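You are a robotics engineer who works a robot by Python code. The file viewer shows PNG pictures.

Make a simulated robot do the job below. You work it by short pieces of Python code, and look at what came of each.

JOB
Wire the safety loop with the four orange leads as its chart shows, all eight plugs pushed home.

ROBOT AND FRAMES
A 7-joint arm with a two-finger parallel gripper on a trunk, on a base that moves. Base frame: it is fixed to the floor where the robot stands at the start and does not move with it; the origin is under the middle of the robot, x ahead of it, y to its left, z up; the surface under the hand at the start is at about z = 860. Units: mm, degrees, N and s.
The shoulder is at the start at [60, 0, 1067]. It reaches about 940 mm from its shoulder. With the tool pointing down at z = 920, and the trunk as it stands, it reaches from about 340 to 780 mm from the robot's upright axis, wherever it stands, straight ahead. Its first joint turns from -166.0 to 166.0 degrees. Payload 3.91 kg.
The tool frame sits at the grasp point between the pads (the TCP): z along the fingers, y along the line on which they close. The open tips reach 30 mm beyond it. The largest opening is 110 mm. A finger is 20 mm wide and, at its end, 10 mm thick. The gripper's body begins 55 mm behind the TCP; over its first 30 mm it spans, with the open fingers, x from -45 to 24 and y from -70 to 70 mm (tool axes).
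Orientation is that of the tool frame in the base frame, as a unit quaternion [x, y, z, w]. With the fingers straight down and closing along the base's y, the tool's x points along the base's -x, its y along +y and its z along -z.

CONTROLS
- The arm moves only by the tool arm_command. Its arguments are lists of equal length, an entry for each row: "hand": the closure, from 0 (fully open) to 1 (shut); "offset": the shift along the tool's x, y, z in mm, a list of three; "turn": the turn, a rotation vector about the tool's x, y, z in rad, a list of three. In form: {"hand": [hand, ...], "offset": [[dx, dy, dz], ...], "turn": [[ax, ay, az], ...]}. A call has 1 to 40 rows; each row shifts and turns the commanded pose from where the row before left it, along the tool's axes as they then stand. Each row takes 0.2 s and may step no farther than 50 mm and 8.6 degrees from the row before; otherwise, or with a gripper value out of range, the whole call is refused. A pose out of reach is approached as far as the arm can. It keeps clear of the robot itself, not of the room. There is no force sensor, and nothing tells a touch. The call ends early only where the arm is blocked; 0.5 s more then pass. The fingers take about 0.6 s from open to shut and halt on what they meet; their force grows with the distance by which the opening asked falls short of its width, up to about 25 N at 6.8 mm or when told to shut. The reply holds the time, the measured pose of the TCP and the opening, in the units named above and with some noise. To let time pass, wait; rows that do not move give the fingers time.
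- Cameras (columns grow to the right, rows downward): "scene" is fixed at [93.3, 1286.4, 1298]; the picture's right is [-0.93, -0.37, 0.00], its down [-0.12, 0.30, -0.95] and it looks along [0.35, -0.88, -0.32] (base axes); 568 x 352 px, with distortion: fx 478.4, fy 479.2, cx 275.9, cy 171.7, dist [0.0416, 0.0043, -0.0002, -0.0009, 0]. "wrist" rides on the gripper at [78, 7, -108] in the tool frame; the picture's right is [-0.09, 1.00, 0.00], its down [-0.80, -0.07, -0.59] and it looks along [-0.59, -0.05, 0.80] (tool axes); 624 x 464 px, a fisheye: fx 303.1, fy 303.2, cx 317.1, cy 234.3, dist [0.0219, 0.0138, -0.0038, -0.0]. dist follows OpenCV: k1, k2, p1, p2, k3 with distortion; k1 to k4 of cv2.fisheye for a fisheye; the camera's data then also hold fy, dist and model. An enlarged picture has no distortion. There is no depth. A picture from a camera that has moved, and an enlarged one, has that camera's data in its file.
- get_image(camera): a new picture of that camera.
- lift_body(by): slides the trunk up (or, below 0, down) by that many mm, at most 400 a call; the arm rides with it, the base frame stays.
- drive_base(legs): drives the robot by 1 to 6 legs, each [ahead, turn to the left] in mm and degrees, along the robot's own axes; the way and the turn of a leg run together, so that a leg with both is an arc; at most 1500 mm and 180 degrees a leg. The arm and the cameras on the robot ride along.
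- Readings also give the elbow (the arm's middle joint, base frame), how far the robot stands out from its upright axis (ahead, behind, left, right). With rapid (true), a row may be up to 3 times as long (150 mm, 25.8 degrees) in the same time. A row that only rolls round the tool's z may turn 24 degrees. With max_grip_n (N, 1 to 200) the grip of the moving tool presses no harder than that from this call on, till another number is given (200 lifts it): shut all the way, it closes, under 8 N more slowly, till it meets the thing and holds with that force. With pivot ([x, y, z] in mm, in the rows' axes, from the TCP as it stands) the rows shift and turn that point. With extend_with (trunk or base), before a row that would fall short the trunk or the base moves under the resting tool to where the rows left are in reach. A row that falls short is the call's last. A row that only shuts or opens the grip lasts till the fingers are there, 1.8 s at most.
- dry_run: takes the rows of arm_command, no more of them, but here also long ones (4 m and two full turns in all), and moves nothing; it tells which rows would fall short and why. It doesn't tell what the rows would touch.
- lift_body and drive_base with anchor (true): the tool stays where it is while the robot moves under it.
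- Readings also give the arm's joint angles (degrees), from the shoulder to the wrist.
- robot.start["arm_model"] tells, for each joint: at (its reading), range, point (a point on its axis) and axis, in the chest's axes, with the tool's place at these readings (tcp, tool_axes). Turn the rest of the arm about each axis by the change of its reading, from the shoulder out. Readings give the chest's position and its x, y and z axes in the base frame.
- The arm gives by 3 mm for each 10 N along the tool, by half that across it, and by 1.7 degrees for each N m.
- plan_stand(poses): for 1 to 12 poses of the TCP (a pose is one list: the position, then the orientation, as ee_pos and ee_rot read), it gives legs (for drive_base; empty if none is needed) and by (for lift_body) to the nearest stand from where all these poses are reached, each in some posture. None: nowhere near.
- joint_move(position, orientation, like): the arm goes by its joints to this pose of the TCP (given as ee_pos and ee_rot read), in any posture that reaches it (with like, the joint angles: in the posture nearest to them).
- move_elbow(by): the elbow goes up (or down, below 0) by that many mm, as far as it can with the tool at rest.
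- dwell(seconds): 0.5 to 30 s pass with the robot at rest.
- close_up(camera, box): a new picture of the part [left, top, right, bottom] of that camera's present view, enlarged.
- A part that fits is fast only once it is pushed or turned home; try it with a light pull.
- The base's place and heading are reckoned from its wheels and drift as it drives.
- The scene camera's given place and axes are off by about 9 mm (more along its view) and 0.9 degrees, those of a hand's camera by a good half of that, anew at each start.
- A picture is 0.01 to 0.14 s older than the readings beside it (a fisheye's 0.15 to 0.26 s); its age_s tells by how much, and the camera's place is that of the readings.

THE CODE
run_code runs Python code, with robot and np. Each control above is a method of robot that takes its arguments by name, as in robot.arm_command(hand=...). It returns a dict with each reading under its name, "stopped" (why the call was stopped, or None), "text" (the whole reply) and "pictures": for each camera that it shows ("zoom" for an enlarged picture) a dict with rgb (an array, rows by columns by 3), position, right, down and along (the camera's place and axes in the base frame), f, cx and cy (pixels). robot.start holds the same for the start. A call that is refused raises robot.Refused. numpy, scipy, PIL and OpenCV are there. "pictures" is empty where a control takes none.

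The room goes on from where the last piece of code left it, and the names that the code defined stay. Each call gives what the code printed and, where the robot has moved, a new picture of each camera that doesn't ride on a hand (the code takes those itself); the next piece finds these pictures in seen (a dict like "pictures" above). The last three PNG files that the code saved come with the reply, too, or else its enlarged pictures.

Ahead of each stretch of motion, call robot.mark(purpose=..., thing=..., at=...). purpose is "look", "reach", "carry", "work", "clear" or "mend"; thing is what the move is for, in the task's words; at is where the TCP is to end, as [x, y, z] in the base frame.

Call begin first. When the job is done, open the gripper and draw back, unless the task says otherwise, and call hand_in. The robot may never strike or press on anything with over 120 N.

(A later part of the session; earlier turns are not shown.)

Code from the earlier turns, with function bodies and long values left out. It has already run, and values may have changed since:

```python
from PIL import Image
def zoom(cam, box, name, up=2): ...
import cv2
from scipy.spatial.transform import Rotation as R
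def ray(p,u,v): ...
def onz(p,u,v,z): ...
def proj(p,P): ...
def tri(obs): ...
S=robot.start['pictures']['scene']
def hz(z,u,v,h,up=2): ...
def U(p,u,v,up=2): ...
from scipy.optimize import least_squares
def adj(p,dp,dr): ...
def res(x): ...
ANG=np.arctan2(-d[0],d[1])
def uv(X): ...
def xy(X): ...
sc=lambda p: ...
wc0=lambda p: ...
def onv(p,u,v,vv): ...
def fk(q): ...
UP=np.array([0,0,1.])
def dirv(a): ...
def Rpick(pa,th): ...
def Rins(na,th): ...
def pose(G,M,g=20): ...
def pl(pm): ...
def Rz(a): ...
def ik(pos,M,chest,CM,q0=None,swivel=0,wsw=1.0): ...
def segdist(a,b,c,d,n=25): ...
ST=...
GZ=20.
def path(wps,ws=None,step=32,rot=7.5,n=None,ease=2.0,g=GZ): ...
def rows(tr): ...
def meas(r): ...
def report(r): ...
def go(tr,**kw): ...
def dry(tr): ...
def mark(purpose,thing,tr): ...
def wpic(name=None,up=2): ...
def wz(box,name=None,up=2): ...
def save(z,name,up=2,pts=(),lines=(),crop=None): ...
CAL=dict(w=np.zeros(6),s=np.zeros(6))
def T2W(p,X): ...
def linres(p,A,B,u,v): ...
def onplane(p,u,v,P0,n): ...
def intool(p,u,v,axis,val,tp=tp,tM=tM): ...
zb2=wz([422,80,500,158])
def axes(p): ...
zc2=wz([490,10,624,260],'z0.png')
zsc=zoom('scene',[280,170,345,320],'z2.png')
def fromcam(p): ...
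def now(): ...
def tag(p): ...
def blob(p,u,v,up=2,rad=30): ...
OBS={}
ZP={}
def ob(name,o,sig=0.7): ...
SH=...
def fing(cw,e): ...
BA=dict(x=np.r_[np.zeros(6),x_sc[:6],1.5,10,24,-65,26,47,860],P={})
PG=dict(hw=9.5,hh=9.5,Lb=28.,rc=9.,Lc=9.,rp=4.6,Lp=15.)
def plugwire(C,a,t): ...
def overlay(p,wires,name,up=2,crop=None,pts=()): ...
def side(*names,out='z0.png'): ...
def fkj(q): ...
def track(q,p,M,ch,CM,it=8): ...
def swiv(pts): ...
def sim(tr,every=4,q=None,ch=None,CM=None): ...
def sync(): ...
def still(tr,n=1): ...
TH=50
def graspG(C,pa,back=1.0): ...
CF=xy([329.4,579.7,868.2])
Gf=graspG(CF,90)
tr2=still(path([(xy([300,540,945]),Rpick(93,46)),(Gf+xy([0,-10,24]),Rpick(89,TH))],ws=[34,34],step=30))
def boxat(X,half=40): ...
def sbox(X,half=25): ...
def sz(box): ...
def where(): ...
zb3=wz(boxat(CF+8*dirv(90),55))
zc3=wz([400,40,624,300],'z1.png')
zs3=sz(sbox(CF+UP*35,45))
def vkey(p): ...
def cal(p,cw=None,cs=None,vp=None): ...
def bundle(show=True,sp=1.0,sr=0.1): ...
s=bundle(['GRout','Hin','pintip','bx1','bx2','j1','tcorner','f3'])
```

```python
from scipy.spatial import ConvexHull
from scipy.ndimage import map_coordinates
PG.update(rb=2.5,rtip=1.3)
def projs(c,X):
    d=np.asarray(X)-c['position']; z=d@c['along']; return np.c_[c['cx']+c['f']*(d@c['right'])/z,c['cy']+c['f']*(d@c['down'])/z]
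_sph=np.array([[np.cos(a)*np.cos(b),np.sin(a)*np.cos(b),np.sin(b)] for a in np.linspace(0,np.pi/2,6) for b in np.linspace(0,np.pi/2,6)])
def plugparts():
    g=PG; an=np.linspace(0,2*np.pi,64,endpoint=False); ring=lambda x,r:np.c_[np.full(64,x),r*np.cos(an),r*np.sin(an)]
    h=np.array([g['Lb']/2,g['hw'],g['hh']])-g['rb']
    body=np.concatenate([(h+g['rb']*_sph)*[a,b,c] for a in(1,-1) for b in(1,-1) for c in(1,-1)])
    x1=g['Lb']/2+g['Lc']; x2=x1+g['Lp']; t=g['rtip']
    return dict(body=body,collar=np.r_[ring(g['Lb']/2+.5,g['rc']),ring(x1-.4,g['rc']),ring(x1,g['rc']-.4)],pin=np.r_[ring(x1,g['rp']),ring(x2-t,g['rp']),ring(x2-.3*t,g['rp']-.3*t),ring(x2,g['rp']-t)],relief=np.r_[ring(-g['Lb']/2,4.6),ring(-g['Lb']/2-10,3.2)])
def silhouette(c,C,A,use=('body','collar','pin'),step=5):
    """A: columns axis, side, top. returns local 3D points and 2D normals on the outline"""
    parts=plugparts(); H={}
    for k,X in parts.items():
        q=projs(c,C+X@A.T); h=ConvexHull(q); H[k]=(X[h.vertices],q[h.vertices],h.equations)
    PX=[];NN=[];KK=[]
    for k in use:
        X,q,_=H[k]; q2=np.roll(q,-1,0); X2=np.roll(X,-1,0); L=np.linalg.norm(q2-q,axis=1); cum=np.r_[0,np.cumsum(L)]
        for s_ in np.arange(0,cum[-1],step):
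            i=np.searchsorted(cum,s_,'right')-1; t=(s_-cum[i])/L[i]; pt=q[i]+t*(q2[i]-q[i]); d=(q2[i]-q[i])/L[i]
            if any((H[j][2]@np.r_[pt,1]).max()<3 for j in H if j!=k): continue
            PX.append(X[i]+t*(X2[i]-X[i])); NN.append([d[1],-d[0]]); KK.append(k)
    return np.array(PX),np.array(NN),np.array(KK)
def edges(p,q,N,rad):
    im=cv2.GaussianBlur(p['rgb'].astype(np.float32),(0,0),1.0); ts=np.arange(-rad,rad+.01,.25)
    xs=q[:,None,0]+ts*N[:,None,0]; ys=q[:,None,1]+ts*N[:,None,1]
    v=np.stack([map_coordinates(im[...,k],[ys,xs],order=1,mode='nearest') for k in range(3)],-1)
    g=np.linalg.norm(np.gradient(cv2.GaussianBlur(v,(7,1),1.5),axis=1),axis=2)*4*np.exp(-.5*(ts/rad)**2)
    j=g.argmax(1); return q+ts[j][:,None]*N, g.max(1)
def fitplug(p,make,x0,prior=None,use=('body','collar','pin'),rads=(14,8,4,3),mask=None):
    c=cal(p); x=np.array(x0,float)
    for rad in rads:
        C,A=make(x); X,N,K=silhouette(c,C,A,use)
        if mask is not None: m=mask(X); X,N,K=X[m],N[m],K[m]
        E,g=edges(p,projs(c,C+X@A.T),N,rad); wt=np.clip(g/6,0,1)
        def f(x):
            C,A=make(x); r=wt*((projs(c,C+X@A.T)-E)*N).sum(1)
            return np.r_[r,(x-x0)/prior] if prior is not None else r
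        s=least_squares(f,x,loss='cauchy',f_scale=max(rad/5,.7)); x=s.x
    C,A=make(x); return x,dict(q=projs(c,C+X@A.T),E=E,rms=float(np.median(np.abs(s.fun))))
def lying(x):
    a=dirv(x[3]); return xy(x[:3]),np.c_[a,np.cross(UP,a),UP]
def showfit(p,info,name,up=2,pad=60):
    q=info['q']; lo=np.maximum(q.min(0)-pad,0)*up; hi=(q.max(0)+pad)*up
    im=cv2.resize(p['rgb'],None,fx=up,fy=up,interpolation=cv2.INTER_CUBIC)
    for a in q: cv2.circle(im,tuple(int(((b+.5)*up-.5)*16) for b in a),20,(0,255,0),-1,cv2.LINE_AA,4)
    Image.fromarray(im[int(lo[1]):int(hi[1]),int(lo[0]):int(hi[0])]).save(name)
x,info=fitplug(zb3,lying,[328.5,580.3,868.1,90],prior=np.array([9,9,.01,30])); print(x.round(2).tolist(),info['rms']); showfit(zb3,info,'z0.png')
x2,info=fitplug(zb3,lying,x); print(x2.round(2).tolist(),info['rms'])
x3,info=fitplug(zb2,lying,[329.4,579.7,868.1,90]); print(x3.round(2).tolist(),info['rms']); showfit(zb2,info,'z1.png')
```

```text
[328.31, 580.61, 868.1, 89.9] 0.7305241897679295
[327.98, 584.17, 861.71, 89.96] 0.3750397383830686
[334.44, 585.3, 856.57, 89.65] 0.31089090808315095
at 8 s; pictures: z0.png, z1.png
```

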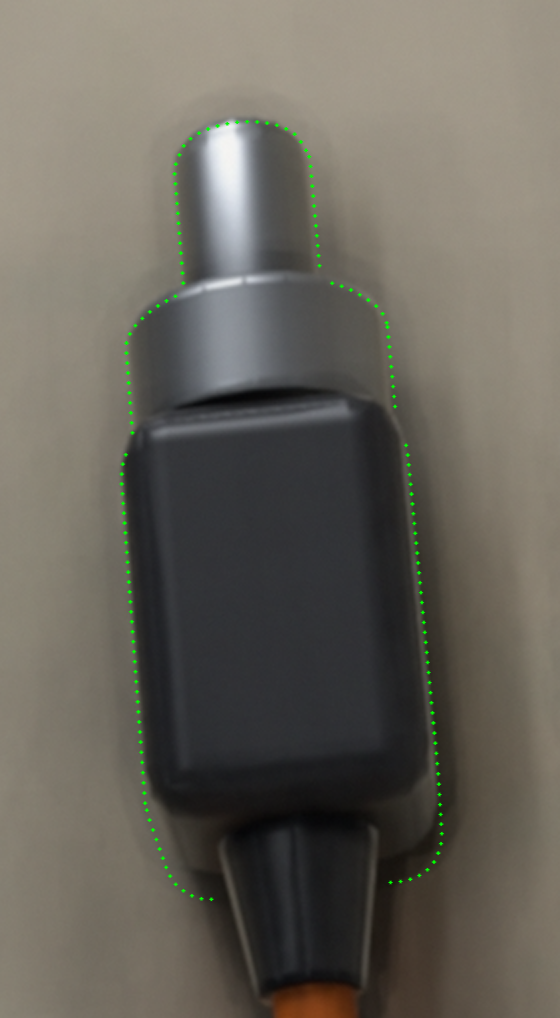

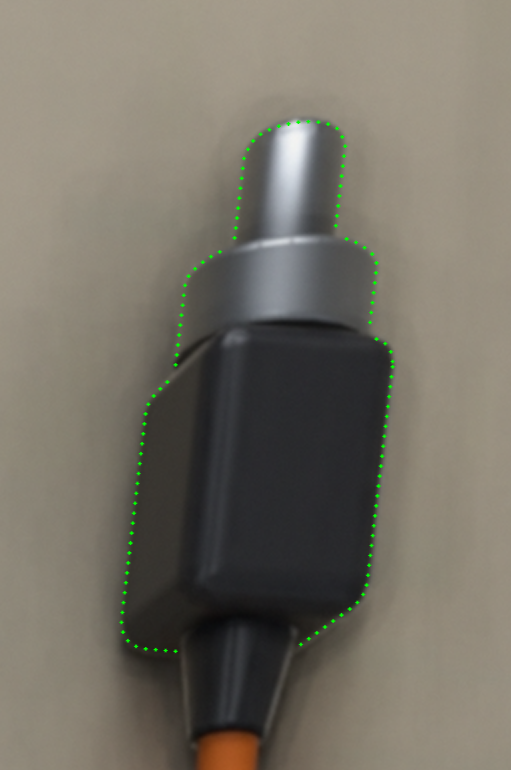

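```python
for k in PG: PG[k]*=0.963
ZT=860.1
xs=[np.array([328.3,580.6,ZT+7.7,90]),np.array([329.4,579.7,ZT+7.7,90])]
keys=['hw','Lb','rc','Lc','rp','Lp','rb']
for it in range(3):
    data=[]
    for i,p in enumerate((zb3,zb2)):
        xs[i],info=fitplug(p,lying,xs[i],prior=np.array([9,9,.01,30]),rads=(6,4,3)); data.append((cal(p),info['E']))
    def f(y):
        PG.update(zip(keys,y)); PG['hh']=PG['hw']; r=[]
        for i,(c,E) in enumerate(data):
            x=xs[i].copy(); x[:2]+=y[7+2*i:9+2*i]; C,A=lying(x)
            r.append(np.min([ (ConvexHull(projs(c,C+X@A.T)).equations@np.c_[E,np.ones(len(E))].T).max(0) for k,X in plugparts().items() if k!='relief'],0))
        return np.concatenate(r)
    s=least_squares(f,np.r_[[PG[k] for k in keys],0,0,0,0],loss='cauchy',f_scale=.7,diff_step=1e-3); f(s.x)
    print(s.x.round(2).tolist(),np.median(abs(s.fun)))
x,info=fitplug(zb3,lying,xs[0],prior=np.array([9,9,.01,30])); print(x.round(2).tolist(),info['rms']); showfit(zb3,info,'z0.png')
print(fitplug(zb3,lying,x)[0], fitplug(zb2,lying,xs[1])[0])
```

```text
[7.74, 23.09, 7.28, 7.69, 3.81, 11.71, 2.48, -0.01, -0.03, 0.01, -0.02] 0.23057929484591
[7.76, 23.05, 7.25, 7.73, 3.8, 11.76, 2.51, -0.0, -0.03, 0.0, -0.03] 0.22676293689488602
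[7.76, 23.03, 7.25, 7.8, 3.8, 11.78, 2.52, -0.0, -0.04, 0.0, -0.04] 0.2492777341382464
[328.18, 581.85, 867.8, 89.97] 0.21491754923392548
[328.2 581.8 868.   90. ] [330.  580.6 867.3  89.6]
at 8 s; pictures: z0.png
```

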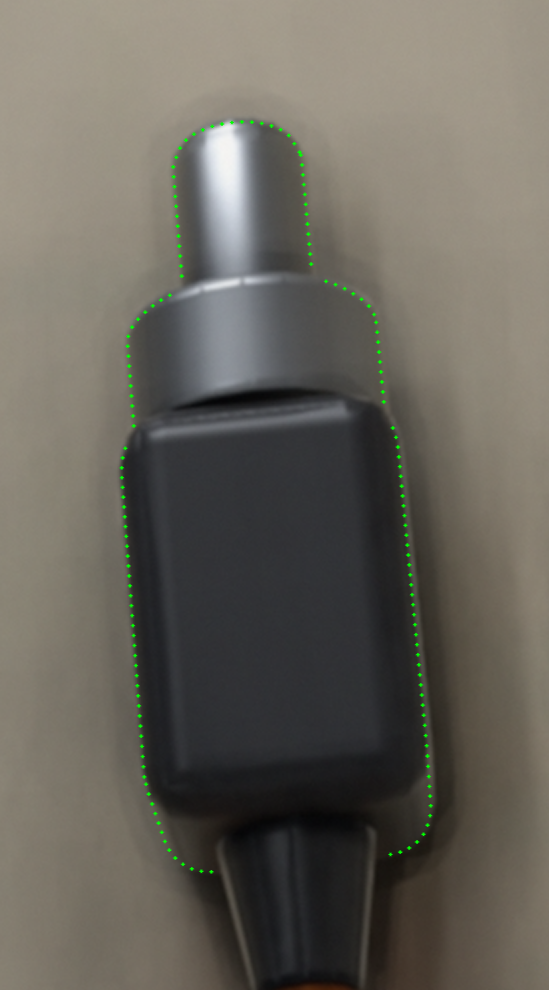

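```python
def graspG(C,pa,back=1.0): return np.array(C)-back*dirv(pa)+UP*7.3
sync()
CF=xy([328.4,581.85,867.8]); Gf=graspG(CF,90)
tr=path([(Gf,Rpick(90,TH))],ws=[28],step=10,ease=1.5)
print(len(tr)); mark('reach','front orange lead, first plug',tr)
r=go(still(tr)); p,M=where()
zb4=wz(boxat(CF+8*dirv(90),55))
x,info=fitplug(zb4,lying,[328.4,581.85,867.8,90],prior=np.array([9,9,9,30])); print(x.round(2).tolist(),info['rms']); showfit(zb4,info,'z0.png',pad=200)
zs4=sz(sbox(CF+UP*10,30)); save(zs4,'z1.png')
```

```text
5
t 9.7 stop None G(uv) [331.6 580.2 874.5] err(uv) [ 3.2 -0.6 -0.6] rot err [-0.22, 0.05, -0.13] w 28.2 q [-33.6, 58.2, 48.3, 105.4, 16.3, -10.3, 111.9] chest [  -0.1    0.  1066.1] elbow [ 358.9  139.7 1245.9]
cam-G [329.87, 580.67, 873.76] err [1.45, -0.15, -1.31] rot err [-0.13, 0.01, -0.09]
[328.78, 581.55, 868.04, 89.95] 0.3170887062508242
at 10 s; pictures: scene, z0.png, z1.png
```

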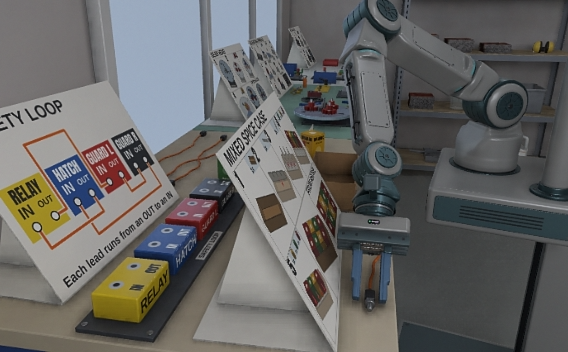

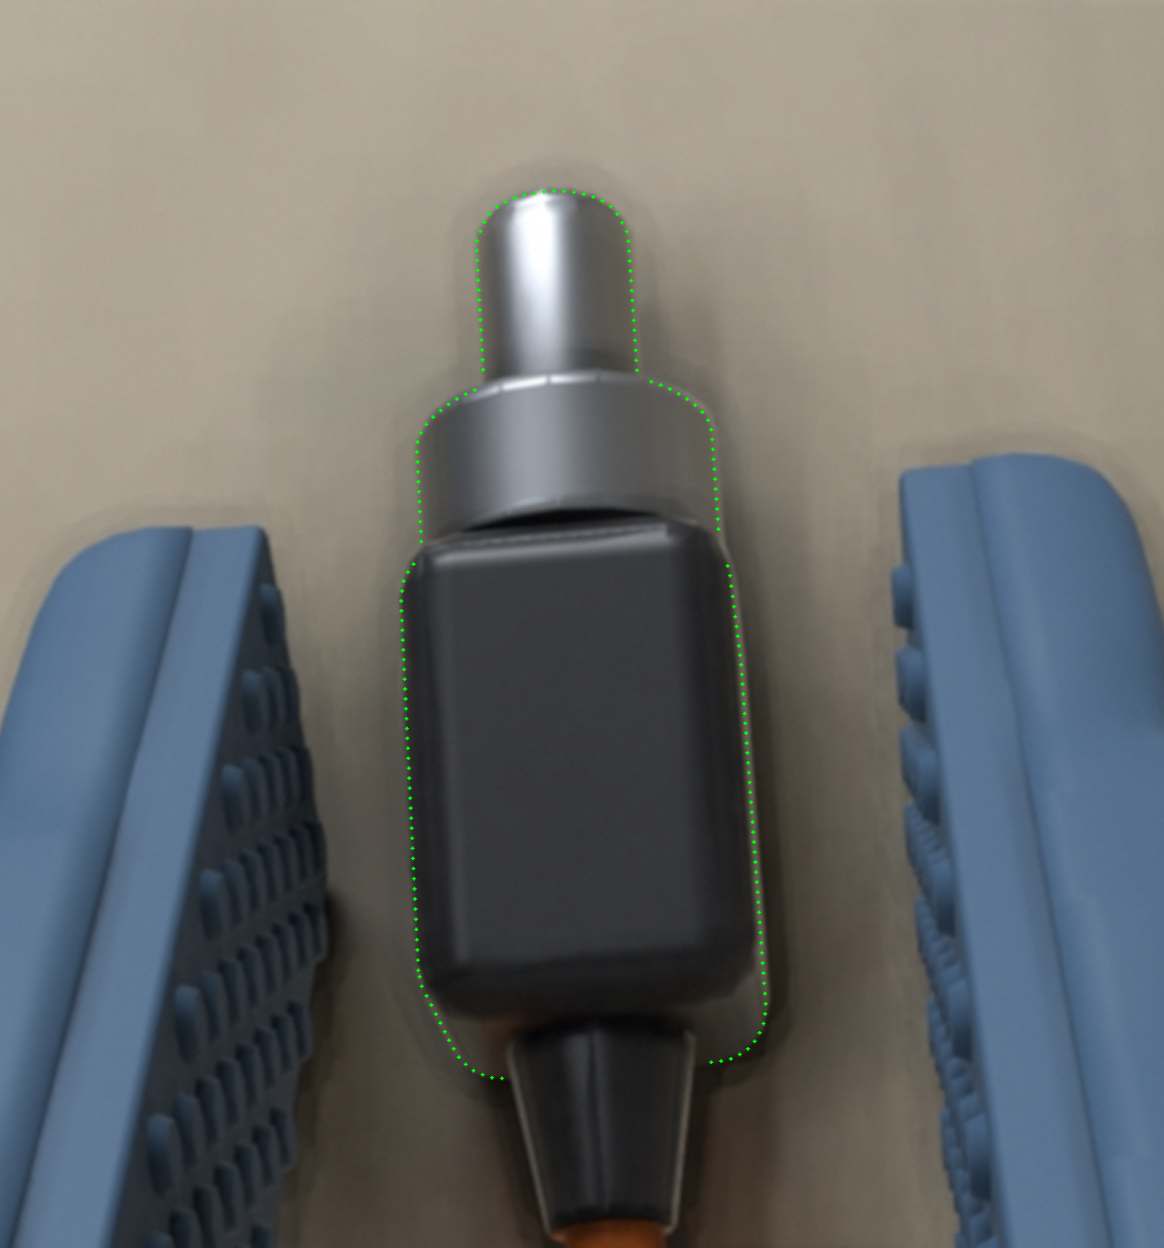

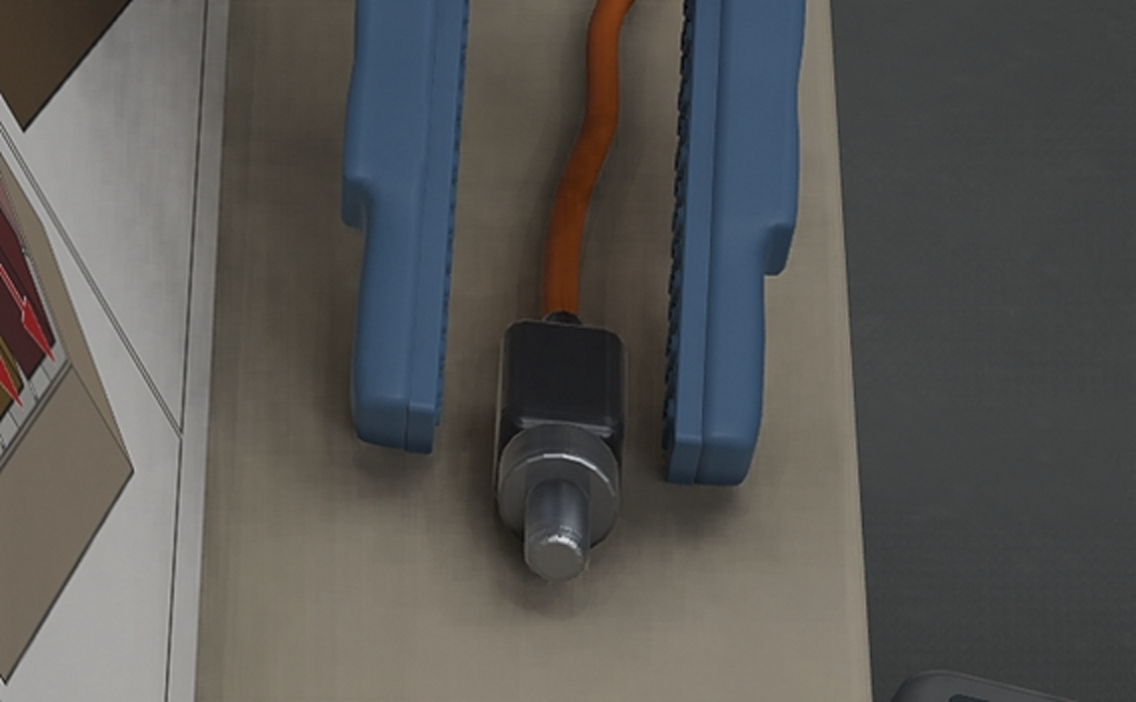

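```python
def grip(w_,n=1,**kw):
    return go([(ST['p'],ST['M'],w_)]*n,**kw)
robot.mark(purpose='reach',thing='front orange lead, first plug',at=[float(a) for a in ST['p']])
r=grip(0,2); p,M=where()
HB=[250,110,370,230]
def inhand(p):
    def make(x):
        # x: centre in tool frame, pitch (deg from tool x toward tool z), yaw, roll
        t=np.radians(x[3]); a=np.array([np.cos(t),0,np.sin(t)]); top=np.array([np.sin(t),0,-np.cos(t)])
        A=np.c_[a,np.cross(top,a),top]@R.from_euler('zx',x[4:6],degrees=True).as_matrix()
        return p['tp']+p['tM']@x[:3],p['tM']@A
    return make
zh1=wz(HB)
c0=M.T@(xy([328.8,581.55,868])-p); print(c0)
xh,info=fitplug(zh1,inhand(zh1),[c0[0],0,c0[2],TH,0,0],prior=np.array([3,3,3,3,5,1.]),use=('collar','pin')); print(xh.round(2).tolist(),info['rms']); showfit(zh1,info,'z0.png',pad=400)
zs5=sz(sbox(CF+UP*10,30)); save(zs5,'z1.png')
```

```text
t 10.5 stop None G(uv) [331.8 580.3 874.5] err(uv) [ 3.4 -0.5 -0.6] rot err [-0.15, -0.04, -0.17] w 15.1 q [-33.6, 58.2, 48.3, 105.4, 16.3, -10.3, 111.9] chest [  -0.     0.  1066.1] elbow [ 358.9  139.7 1245.9]
cam-G [330.18, 580.74, 873.76] err [1.74, -0.08, -1.31] rot err [-0.13, -0.02, -0.12]
[-3.9 -1.4 24.3]
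[-4.0, -0.17, 24.29, 48.58, 0.01, -0.03] 0.23481622082525053
at 11 s; pictures: scene, z0.png, z1.png
```

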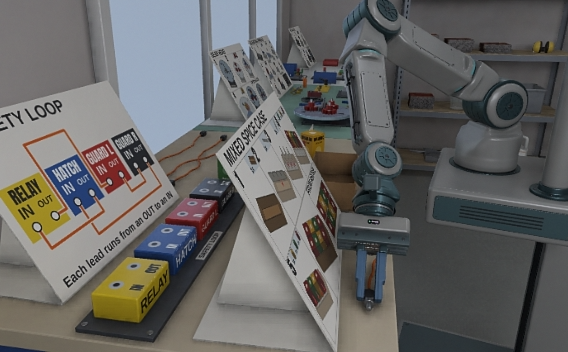

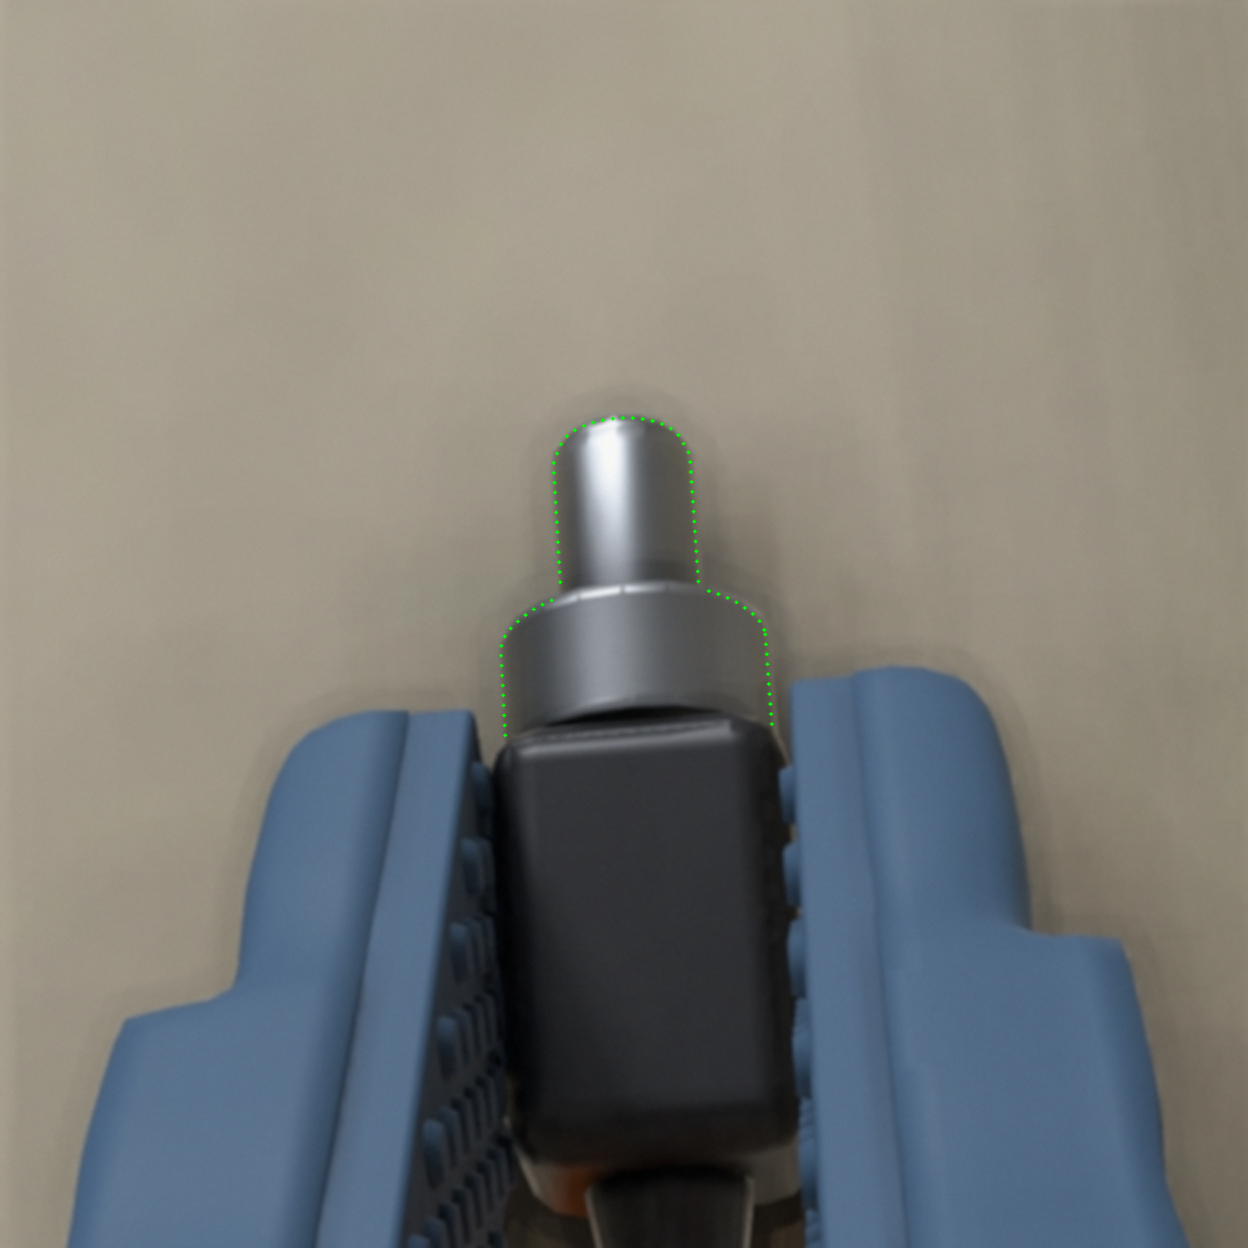

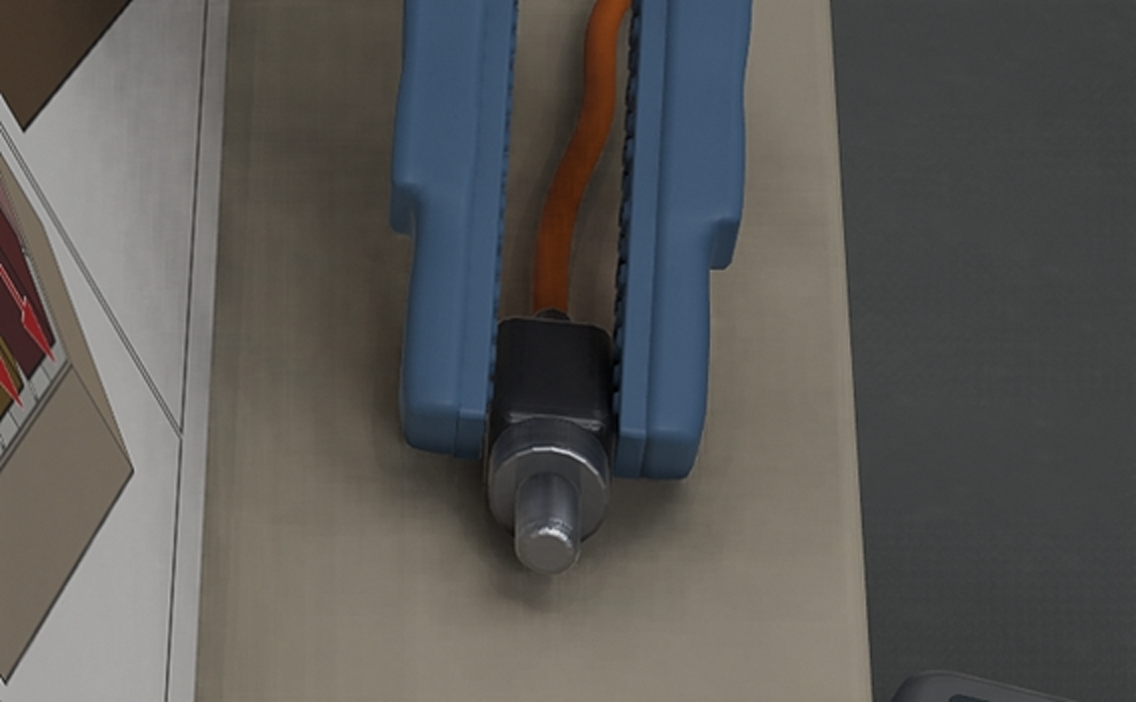

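```python
sync(); ST0=dict(ST)
trp=path([(xy([328,560,915]),Rpick(90,50)),(xy([326,380,1100]),Rpick(90,55)),(xy([326,200,1290]),Rpick(90,65)),(xy([326,180,1340]),Rpick(90,68))],step=36,ease=3)
q=sim(trp,3)
ch=np.array([0,0,1165.]); ST['p'],ST['M']=trp[-1][0]+UP*98,trp[-1][1]
trc=path([(xy([560,185,1440]),Rpick(90,70))],n=13,ease=6)
q=sim(trc,4,q=q,ch=ch)
def drivesim(legs,q,p,M,u0=(0,0,-np.degrees(ANG)),z=1165):
    u,v,h=u0
    for L,T in legs:
        n=int(max(abs(L)/15,abs(T)/4))+1
        for i in range(n):
            u+=L/n*np.cos(np.radians(h+T/n/2)); v+=L/n*np.sin(np.radians(h+T/n/2)); h+=T/n
            q,e,pts=track(q,p,M,xy([u,v,z]),Rz(h+np.degrees(ANG)),10)
        print('base %.0f %.0f %.0f'%(u,v,h),q.round(0),'e %.1f d %.0f sw %.0f'%(e,np.linalg.norm(pts[5]-pts[1]),swiv(pts)),'elbow',uv(pts[3]).round(0))
    return q,xy([u,v,z]),Rz(h+np.degrees(ANG))
legs=[[0,86.6],[226,0],[144,-75],[12,0]]
q,ch,CM=drivesim(legs,q,*trc[-1][:2])
ST['p'],ST['M']=trc[-1][:2]
trd=path([(xy([672,270,1420]),Rpick(90,65)),(xy([674,330,1330]),Rpick(90,55)),(xy([680,560,1120]),Rpick(90,10)),(xy([686,683,1000]),Rins(90,50)),(xy([686,683,945]),Rins(90,50))])
q=sim(trd,3,q=q,ch=ch,CM=CM)
ST.update(ST0)
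```

```text
0 G [330. 578. 881.] q [-33.  57.  49. 106.  17. -10. 112.] e 0.0 d 499 sw 39 wr [ 329.  406. 1026.] cam [ 337.  530. 1023.] fore 189 hand 232
3 G [326. 534. 951.] q [-25.  47.  54. 114.  18.  -6. 114.] e 0.0 d 460 sw 36 wr [ 327.  360. 1094.] cam [ 334.  485. 1093.] fore 212 hand 218
6 G [ 326.  463. 1022.] q [ -5.  38.  69. 124.  18.  -1. 116.] e 0.0 d 411 sw 36 wr [ 326.  285. 1161.] cam [ 333.  410. 1163.] fore 223 hand 218
9 G [ 326.  388. 1092.] q [ 23.  34.  91. 130.  19.   8. 116.] e 0.0 d 378 sw 38 wr [ 326.  204. 1222.] cam [ 333.  328. 1230.] fore 251 hand 217
12 G [ 326.  314. 1162.] q [ 51.  36. 113. 132.  18.  21. 117.] e 0.0 d 369 sw 43 wr [ 326.  123. 1283.] cam [ 333.  247. 1297.] fore 309 hand 225
15 G [ 326.  240. 1234.] q [ 69.  43. 126. 128.  16.  35. 120.] e 0.0 d 387 sw 52 wr [ 326.   43. 1341.] cam [ 333.  165. 1363.] fore 384 hand 256
18 G [ 326.  190. 1313.] q [ 76.  48. 132. 120.  16.  47. 124.] e 0.0 d 430 sw 63 wr [ 326.  -17. 1403.] cam [ 333.  104. 1436.] fore 457 hand 313
20 G [ 326.  180. 1340.] q [ 76.  49. 133. 117.  17.  50. 125.] e 0.0 d 447 sw 66 wr [ 326.  -29. 1424.] cam [ 333.   91. 1460.] fore 478 hand 333
0 G [ 329.  180. 1438.] q [ 76.  49. 133. 117.  17.  50. 125.] e 0.0 d 448 sw 65 wr [ 329.  -29. 1522.] cam [ 336.   91. 1558.] fore 544 hand 404
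4 G [ 402.  182. 1439.] q [ 65.  46. 120. 107.  15.  52. 120.] e 0.0 d 494 sw 64 wr [ 402.  -28. 1521.] cam [ 409.   91. 1558.] fore 517 hand 370
8 G [ 509.  184. 1440.] q [ 47.  47. 103.  89.  12.  58. 117.] e 0.0 d 573 sw 64 wr [ 509.  -27. 1518.] cam [ 516.   91. 1557.] fore 495 hand 343
12 G [ 560.  185. 1440.] q [ 38.  49.  96.  79.  10.  62. 116.] e 0.0 d 613 sw 65 wr [ 560.  -26. 1517.] cam [ 567.   91. 1557.] fore 493 hand 341
base 0 0 75 [122.  54.  95.  66.   4.  73. 117.] e 0.0 d 654 sw 73 elbow [ 252. -140. 1390.]
base 59 218 75 [140.  59. 100.  59.   5.  96. 112.] e 0.0 d 672 sw 82 elbow [ 243.   -1. 1367.]
base 165 300 -0 [ 96.  55. 108.  86.  16.  94. 107.] e 0.0 d 585 sw 77 elbow [ 231.   -7. 1393.]
base 177 300 -0 [ 98.  55. 110.  88.  16.  94. 107.] e 0.0 d 579 sw 77 elbow [ 231.   -7. 1392.]
0 G [ 571.  190. 1440.] q [ 96.  55. 109.  87.  16.  93. 107.] e 0.0 d 582 sw 76 wr [ 571.  -21. 1518.] cam [ 578.   97. 1557.] fore 474 hand 340
3 G [ 649.  238. 1432.] q [ 82.  52. 102.  81.  13.  89. 107.] e 0.0 d 606 sw 72 wr [ 649.   30. 1518.] cam [ 656.  150. 1553.] fore 442 hand 337
6 G [ 674.  288. 1402.] q [ 77.  49.  99.  84.  10.  82. 106.] e 0.0 d 594 sw 66 wr [ 674.   88. 1506.] cam [ 681.  210. 1531.] fore 417 hand 316
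9 G [ 674.  335. 1323.] q [ 76.  47.  96.  96.   5.  72. 104.] e 0.0 d 545 sw 59 wr [ 674.  153. 1455.] cam [ 681.  277. 1462.] fore 367 hand 249
12 G [ 676.  396. 1262.] q [ 69.  42.  91. 104.   1.  61. 106.] e 0.0 d 511 sw 51 wr [ 676.  234. 1419.] cam [ 683.  358. 1407.] fore 322 hand 203
15 G [ 677.  463. 1204.] q [ 55.  36.  82. 107.  -3.  53. 112.] e 0.0 d 494 sw 41 wr [ 677.  331. 1386.] cam [ 684.  451. 1353.] fore 295 hand 169
18 G [ 679.  528. 1149.] q [ 31.  32.  66. 105. -13.  50. 126.] e 0.0 d 505 sw 31 wr [ 679.  446. 1359.] cam [ 686.  554. 1297.] fore 275 hand 150
21 G [ 681.  587. 1099.] q [  0.  37.  48.  94. -31.  63. 147.] e 0.0 d 553 sw 28 wr [ 681.  589. 1324.] cam [ 688.  666. 1226.] fore 249 hand 148
24 G [ 684.  650. 1056.] q [-25.  53.  36.  71. -42.  89. 156.] e 0.0 d 638 sw 28 wr [ 684.  745. 1259.] cam [ 691.  775. 1138.] fore 207 hand 156
27 G [ 686.  683. 1004.] q [-38.  68.  30.  51. -48. 103. 154.] e 0.0 d 692 sw 27 wr [ 686.  827. 1177.] cam [ 693.  825. 1052.] fore 144 hand 167
30 G [686. 683. 945.] q [-38.  73.  29.  49. -49. 100. 155.] e 0.0 d 695 sw 28 wr [ 686.  828. 1117.] cam [693. 825. 993.] fore 111 hand 183
at 11 s; pictures: none, as the robot has not moved
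```

```python
trp=path([(xy([328,560,915]),Rpick(90,50)),(xy([326,380,1100]),Rpick(90,55)),(xy([324,205,1285]),Rpick(90,65)),(xy([324,180,1345]),Rpick(90,68))],step=33,ease=4)
dry(trp); mark('carry','front orange lead',trp)
r=go(trp); where()
z=zoom('scene',[270,0,450,230],'z0.png')
```

```text
23 rows: every row is in reach
t 15.5 stop None G(uv) [ 324.7  180.2 1344.6] err(uv) [ 0.8  0.2 -0.4] rot err [-0.07, 0.12, 0.12] w 15.1 q [77.3, 48.0, 133.7, 116.2, 17.6, 50.5, 124.7] chest [  -0.1   -0.1 1066.4] elbow [  93.7 -275.5 1341.5]
cam-G [324.99, 178.77, 1343.51] err [0.95, -1.2, -1.41] rot err [-0.23, 0.13, -0.18]
at 16 s; pictures: scene, z0.png
```

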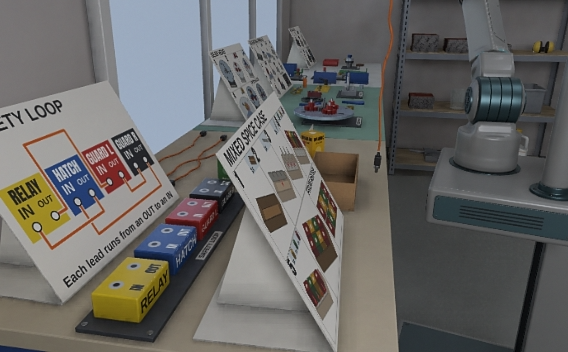

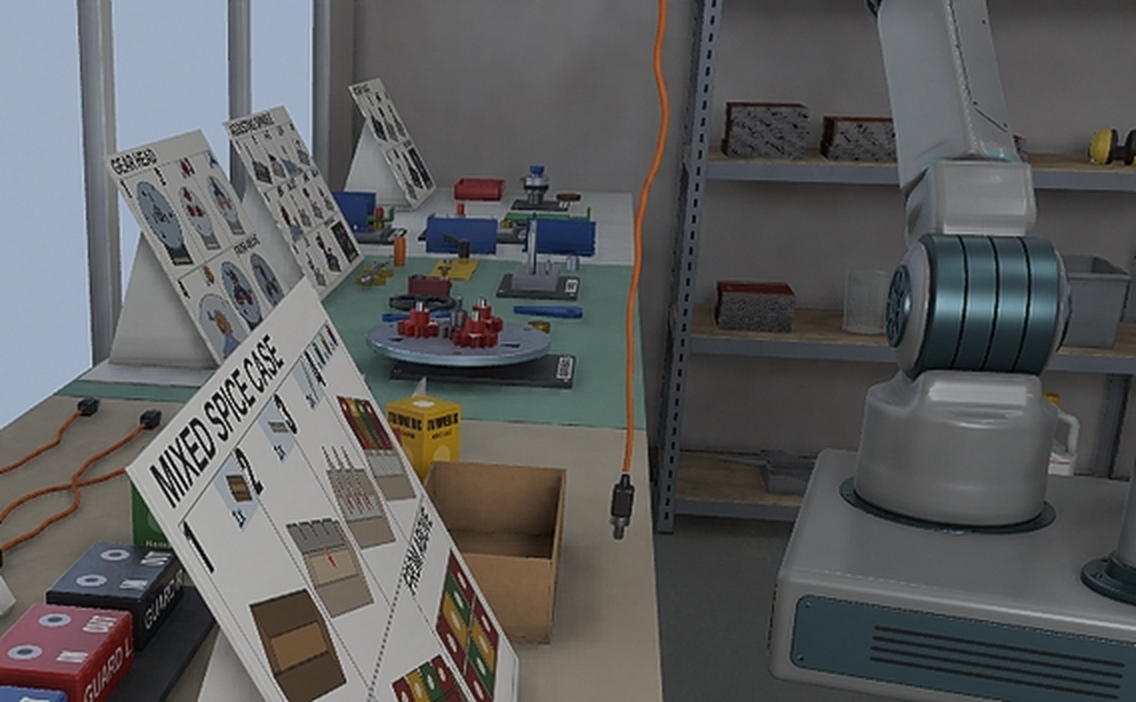

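```python
for vv in (100,130,160): print(onv(*U(cal(z),618,540),vv), onv(*U(cal(z),662,0),vv))
robot.mark(purpose='carry',thing='front orange lead',at=[float(a) for a in ST['p']+UP*98])
r=robot.lift_body(by=97); ST['p']=ST['p']+UP*97; report(r); print(r['text']); where()
z=zoom('scene',[270,0,450,230],'z0.png')
wpic('z1.png',1)
```

```text
[322.6 100.  891.3] [ 323.   100.  1295.2]
[323.3 130.  901.9] [ 323.8  130.  1295. ]
[324.  160.  912.6] [ 324.5  160.  1294.8]
t 17.9 stop None G(uv) [ 325.2  179.2 1440.6] err(uv) [ 1.2 -0.8 -1.4] rot err [-0.08, -0.01, 0.03] w 15.1 q [76.7, 48.5, 133.8, 116.4, 16.6, 50.0, 125.6] chest [  -1.2   -0.3 1163.2] elbow [  97.7 -279.7 1435.4]
time: 17.9
ee_pos: [286.2, 222.8, 1448.1]
ee_rot: [0.524, 0.643, 0.353, -0.433]
grip_width: 15.1
joint angles: [76.7, 48.5, 133.8, 116.4, 16.6, 50.0, 125.6]
elbow: [152.0, -254.3, 1435.4]
trunk travel left (down, up): [-609.0, 1.0]
robot x, y, heading: [-0.1, 1.3, -0.1]
stands out: [385.0, 250.0, 270.0, 332.0]
chest position: [-1.1, -0.5, 1163.2]
chest axes: [[1.0, 0.0, -0.0001], [0.0, 1.0, -0.0001], [0.0001, 0.0001, 1.0]]
cam-G [322.32, 178.42, 1439.87] err [-1.69, -1.57, -2.11] rot err [-0.06, 0.09, -0.07]
at 19 s; pictures: scene, z0.png, z1.png
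```

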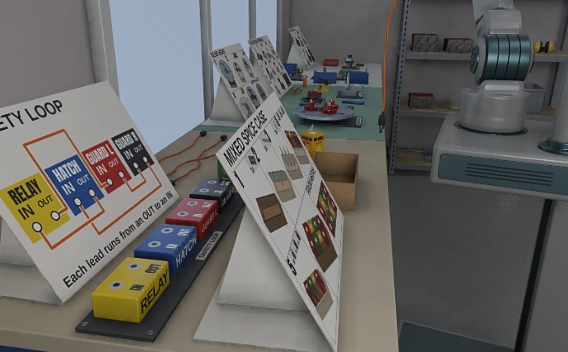

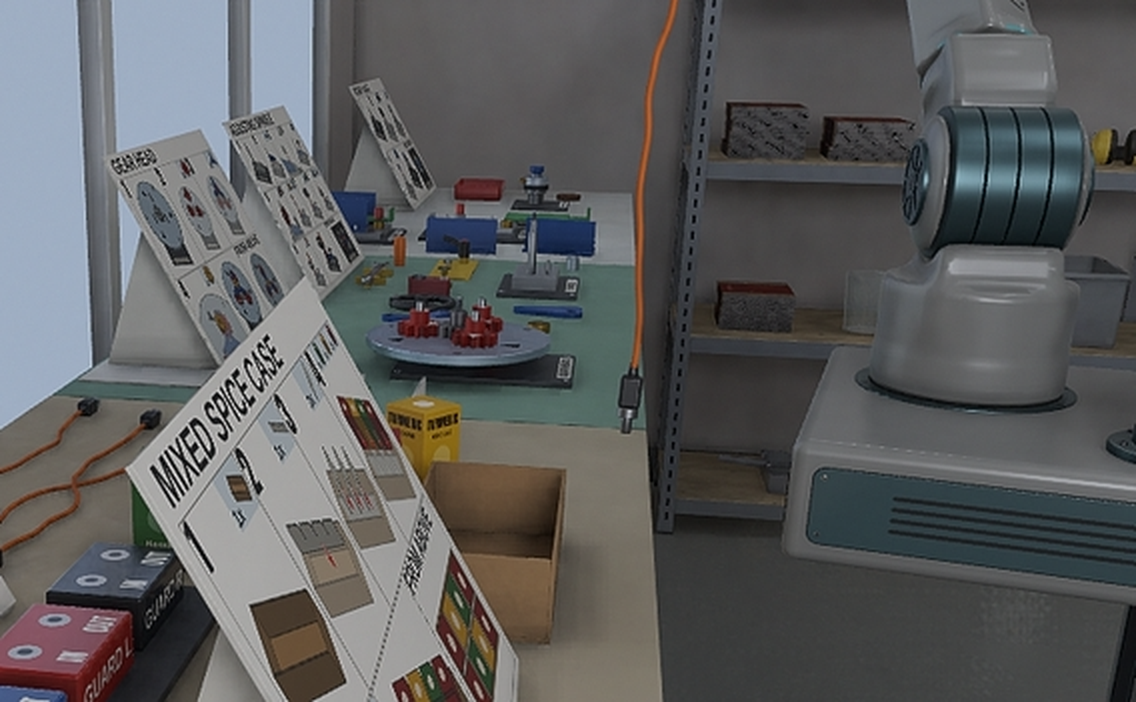

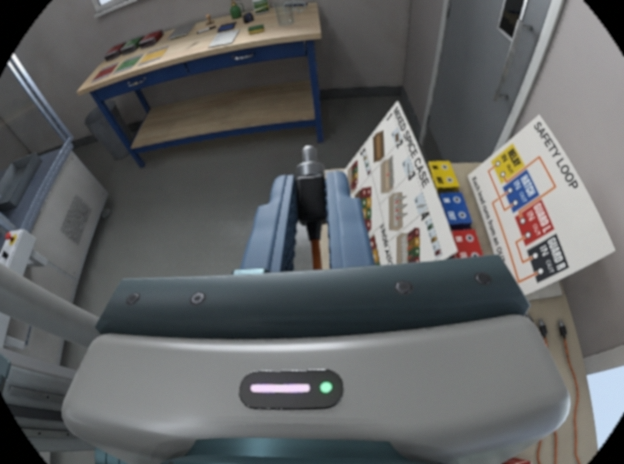

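```python
zch=wz([455,110,620,300],'z0.png')
sync()
trc=path([(xy([570,185,1445]),Rpick(90,70))],n=14,ease=7)
mark('carry','front orange lead',trc); r=go(trc); where()
zv=wz([270,120,480,290],'z1.png')
z=zoom('scene',[130,0,330,230],'z2.png')
```

```text
t 26.0 stop None G(uv) [ 572.7  186.5 1447.1] err(uv) [2.7 1.5 2.1] rot err [0.06, -0.27, 0.09] w 15.1 q [34.7, 47.8, 93.5, 74.1, 10.4, 64.3, 116.0] chest [   0.5    0.1 1162.6] elbow [ 279.8 -187.8 1420.5]
cam-G [572.4, 186.1, 1445.48] err [2.36, 1.09, 0.47] rot err [0.04, -0.35, -0.01]
at 28 s; pictures: scene, z0.png, z1.png, z2.png
```

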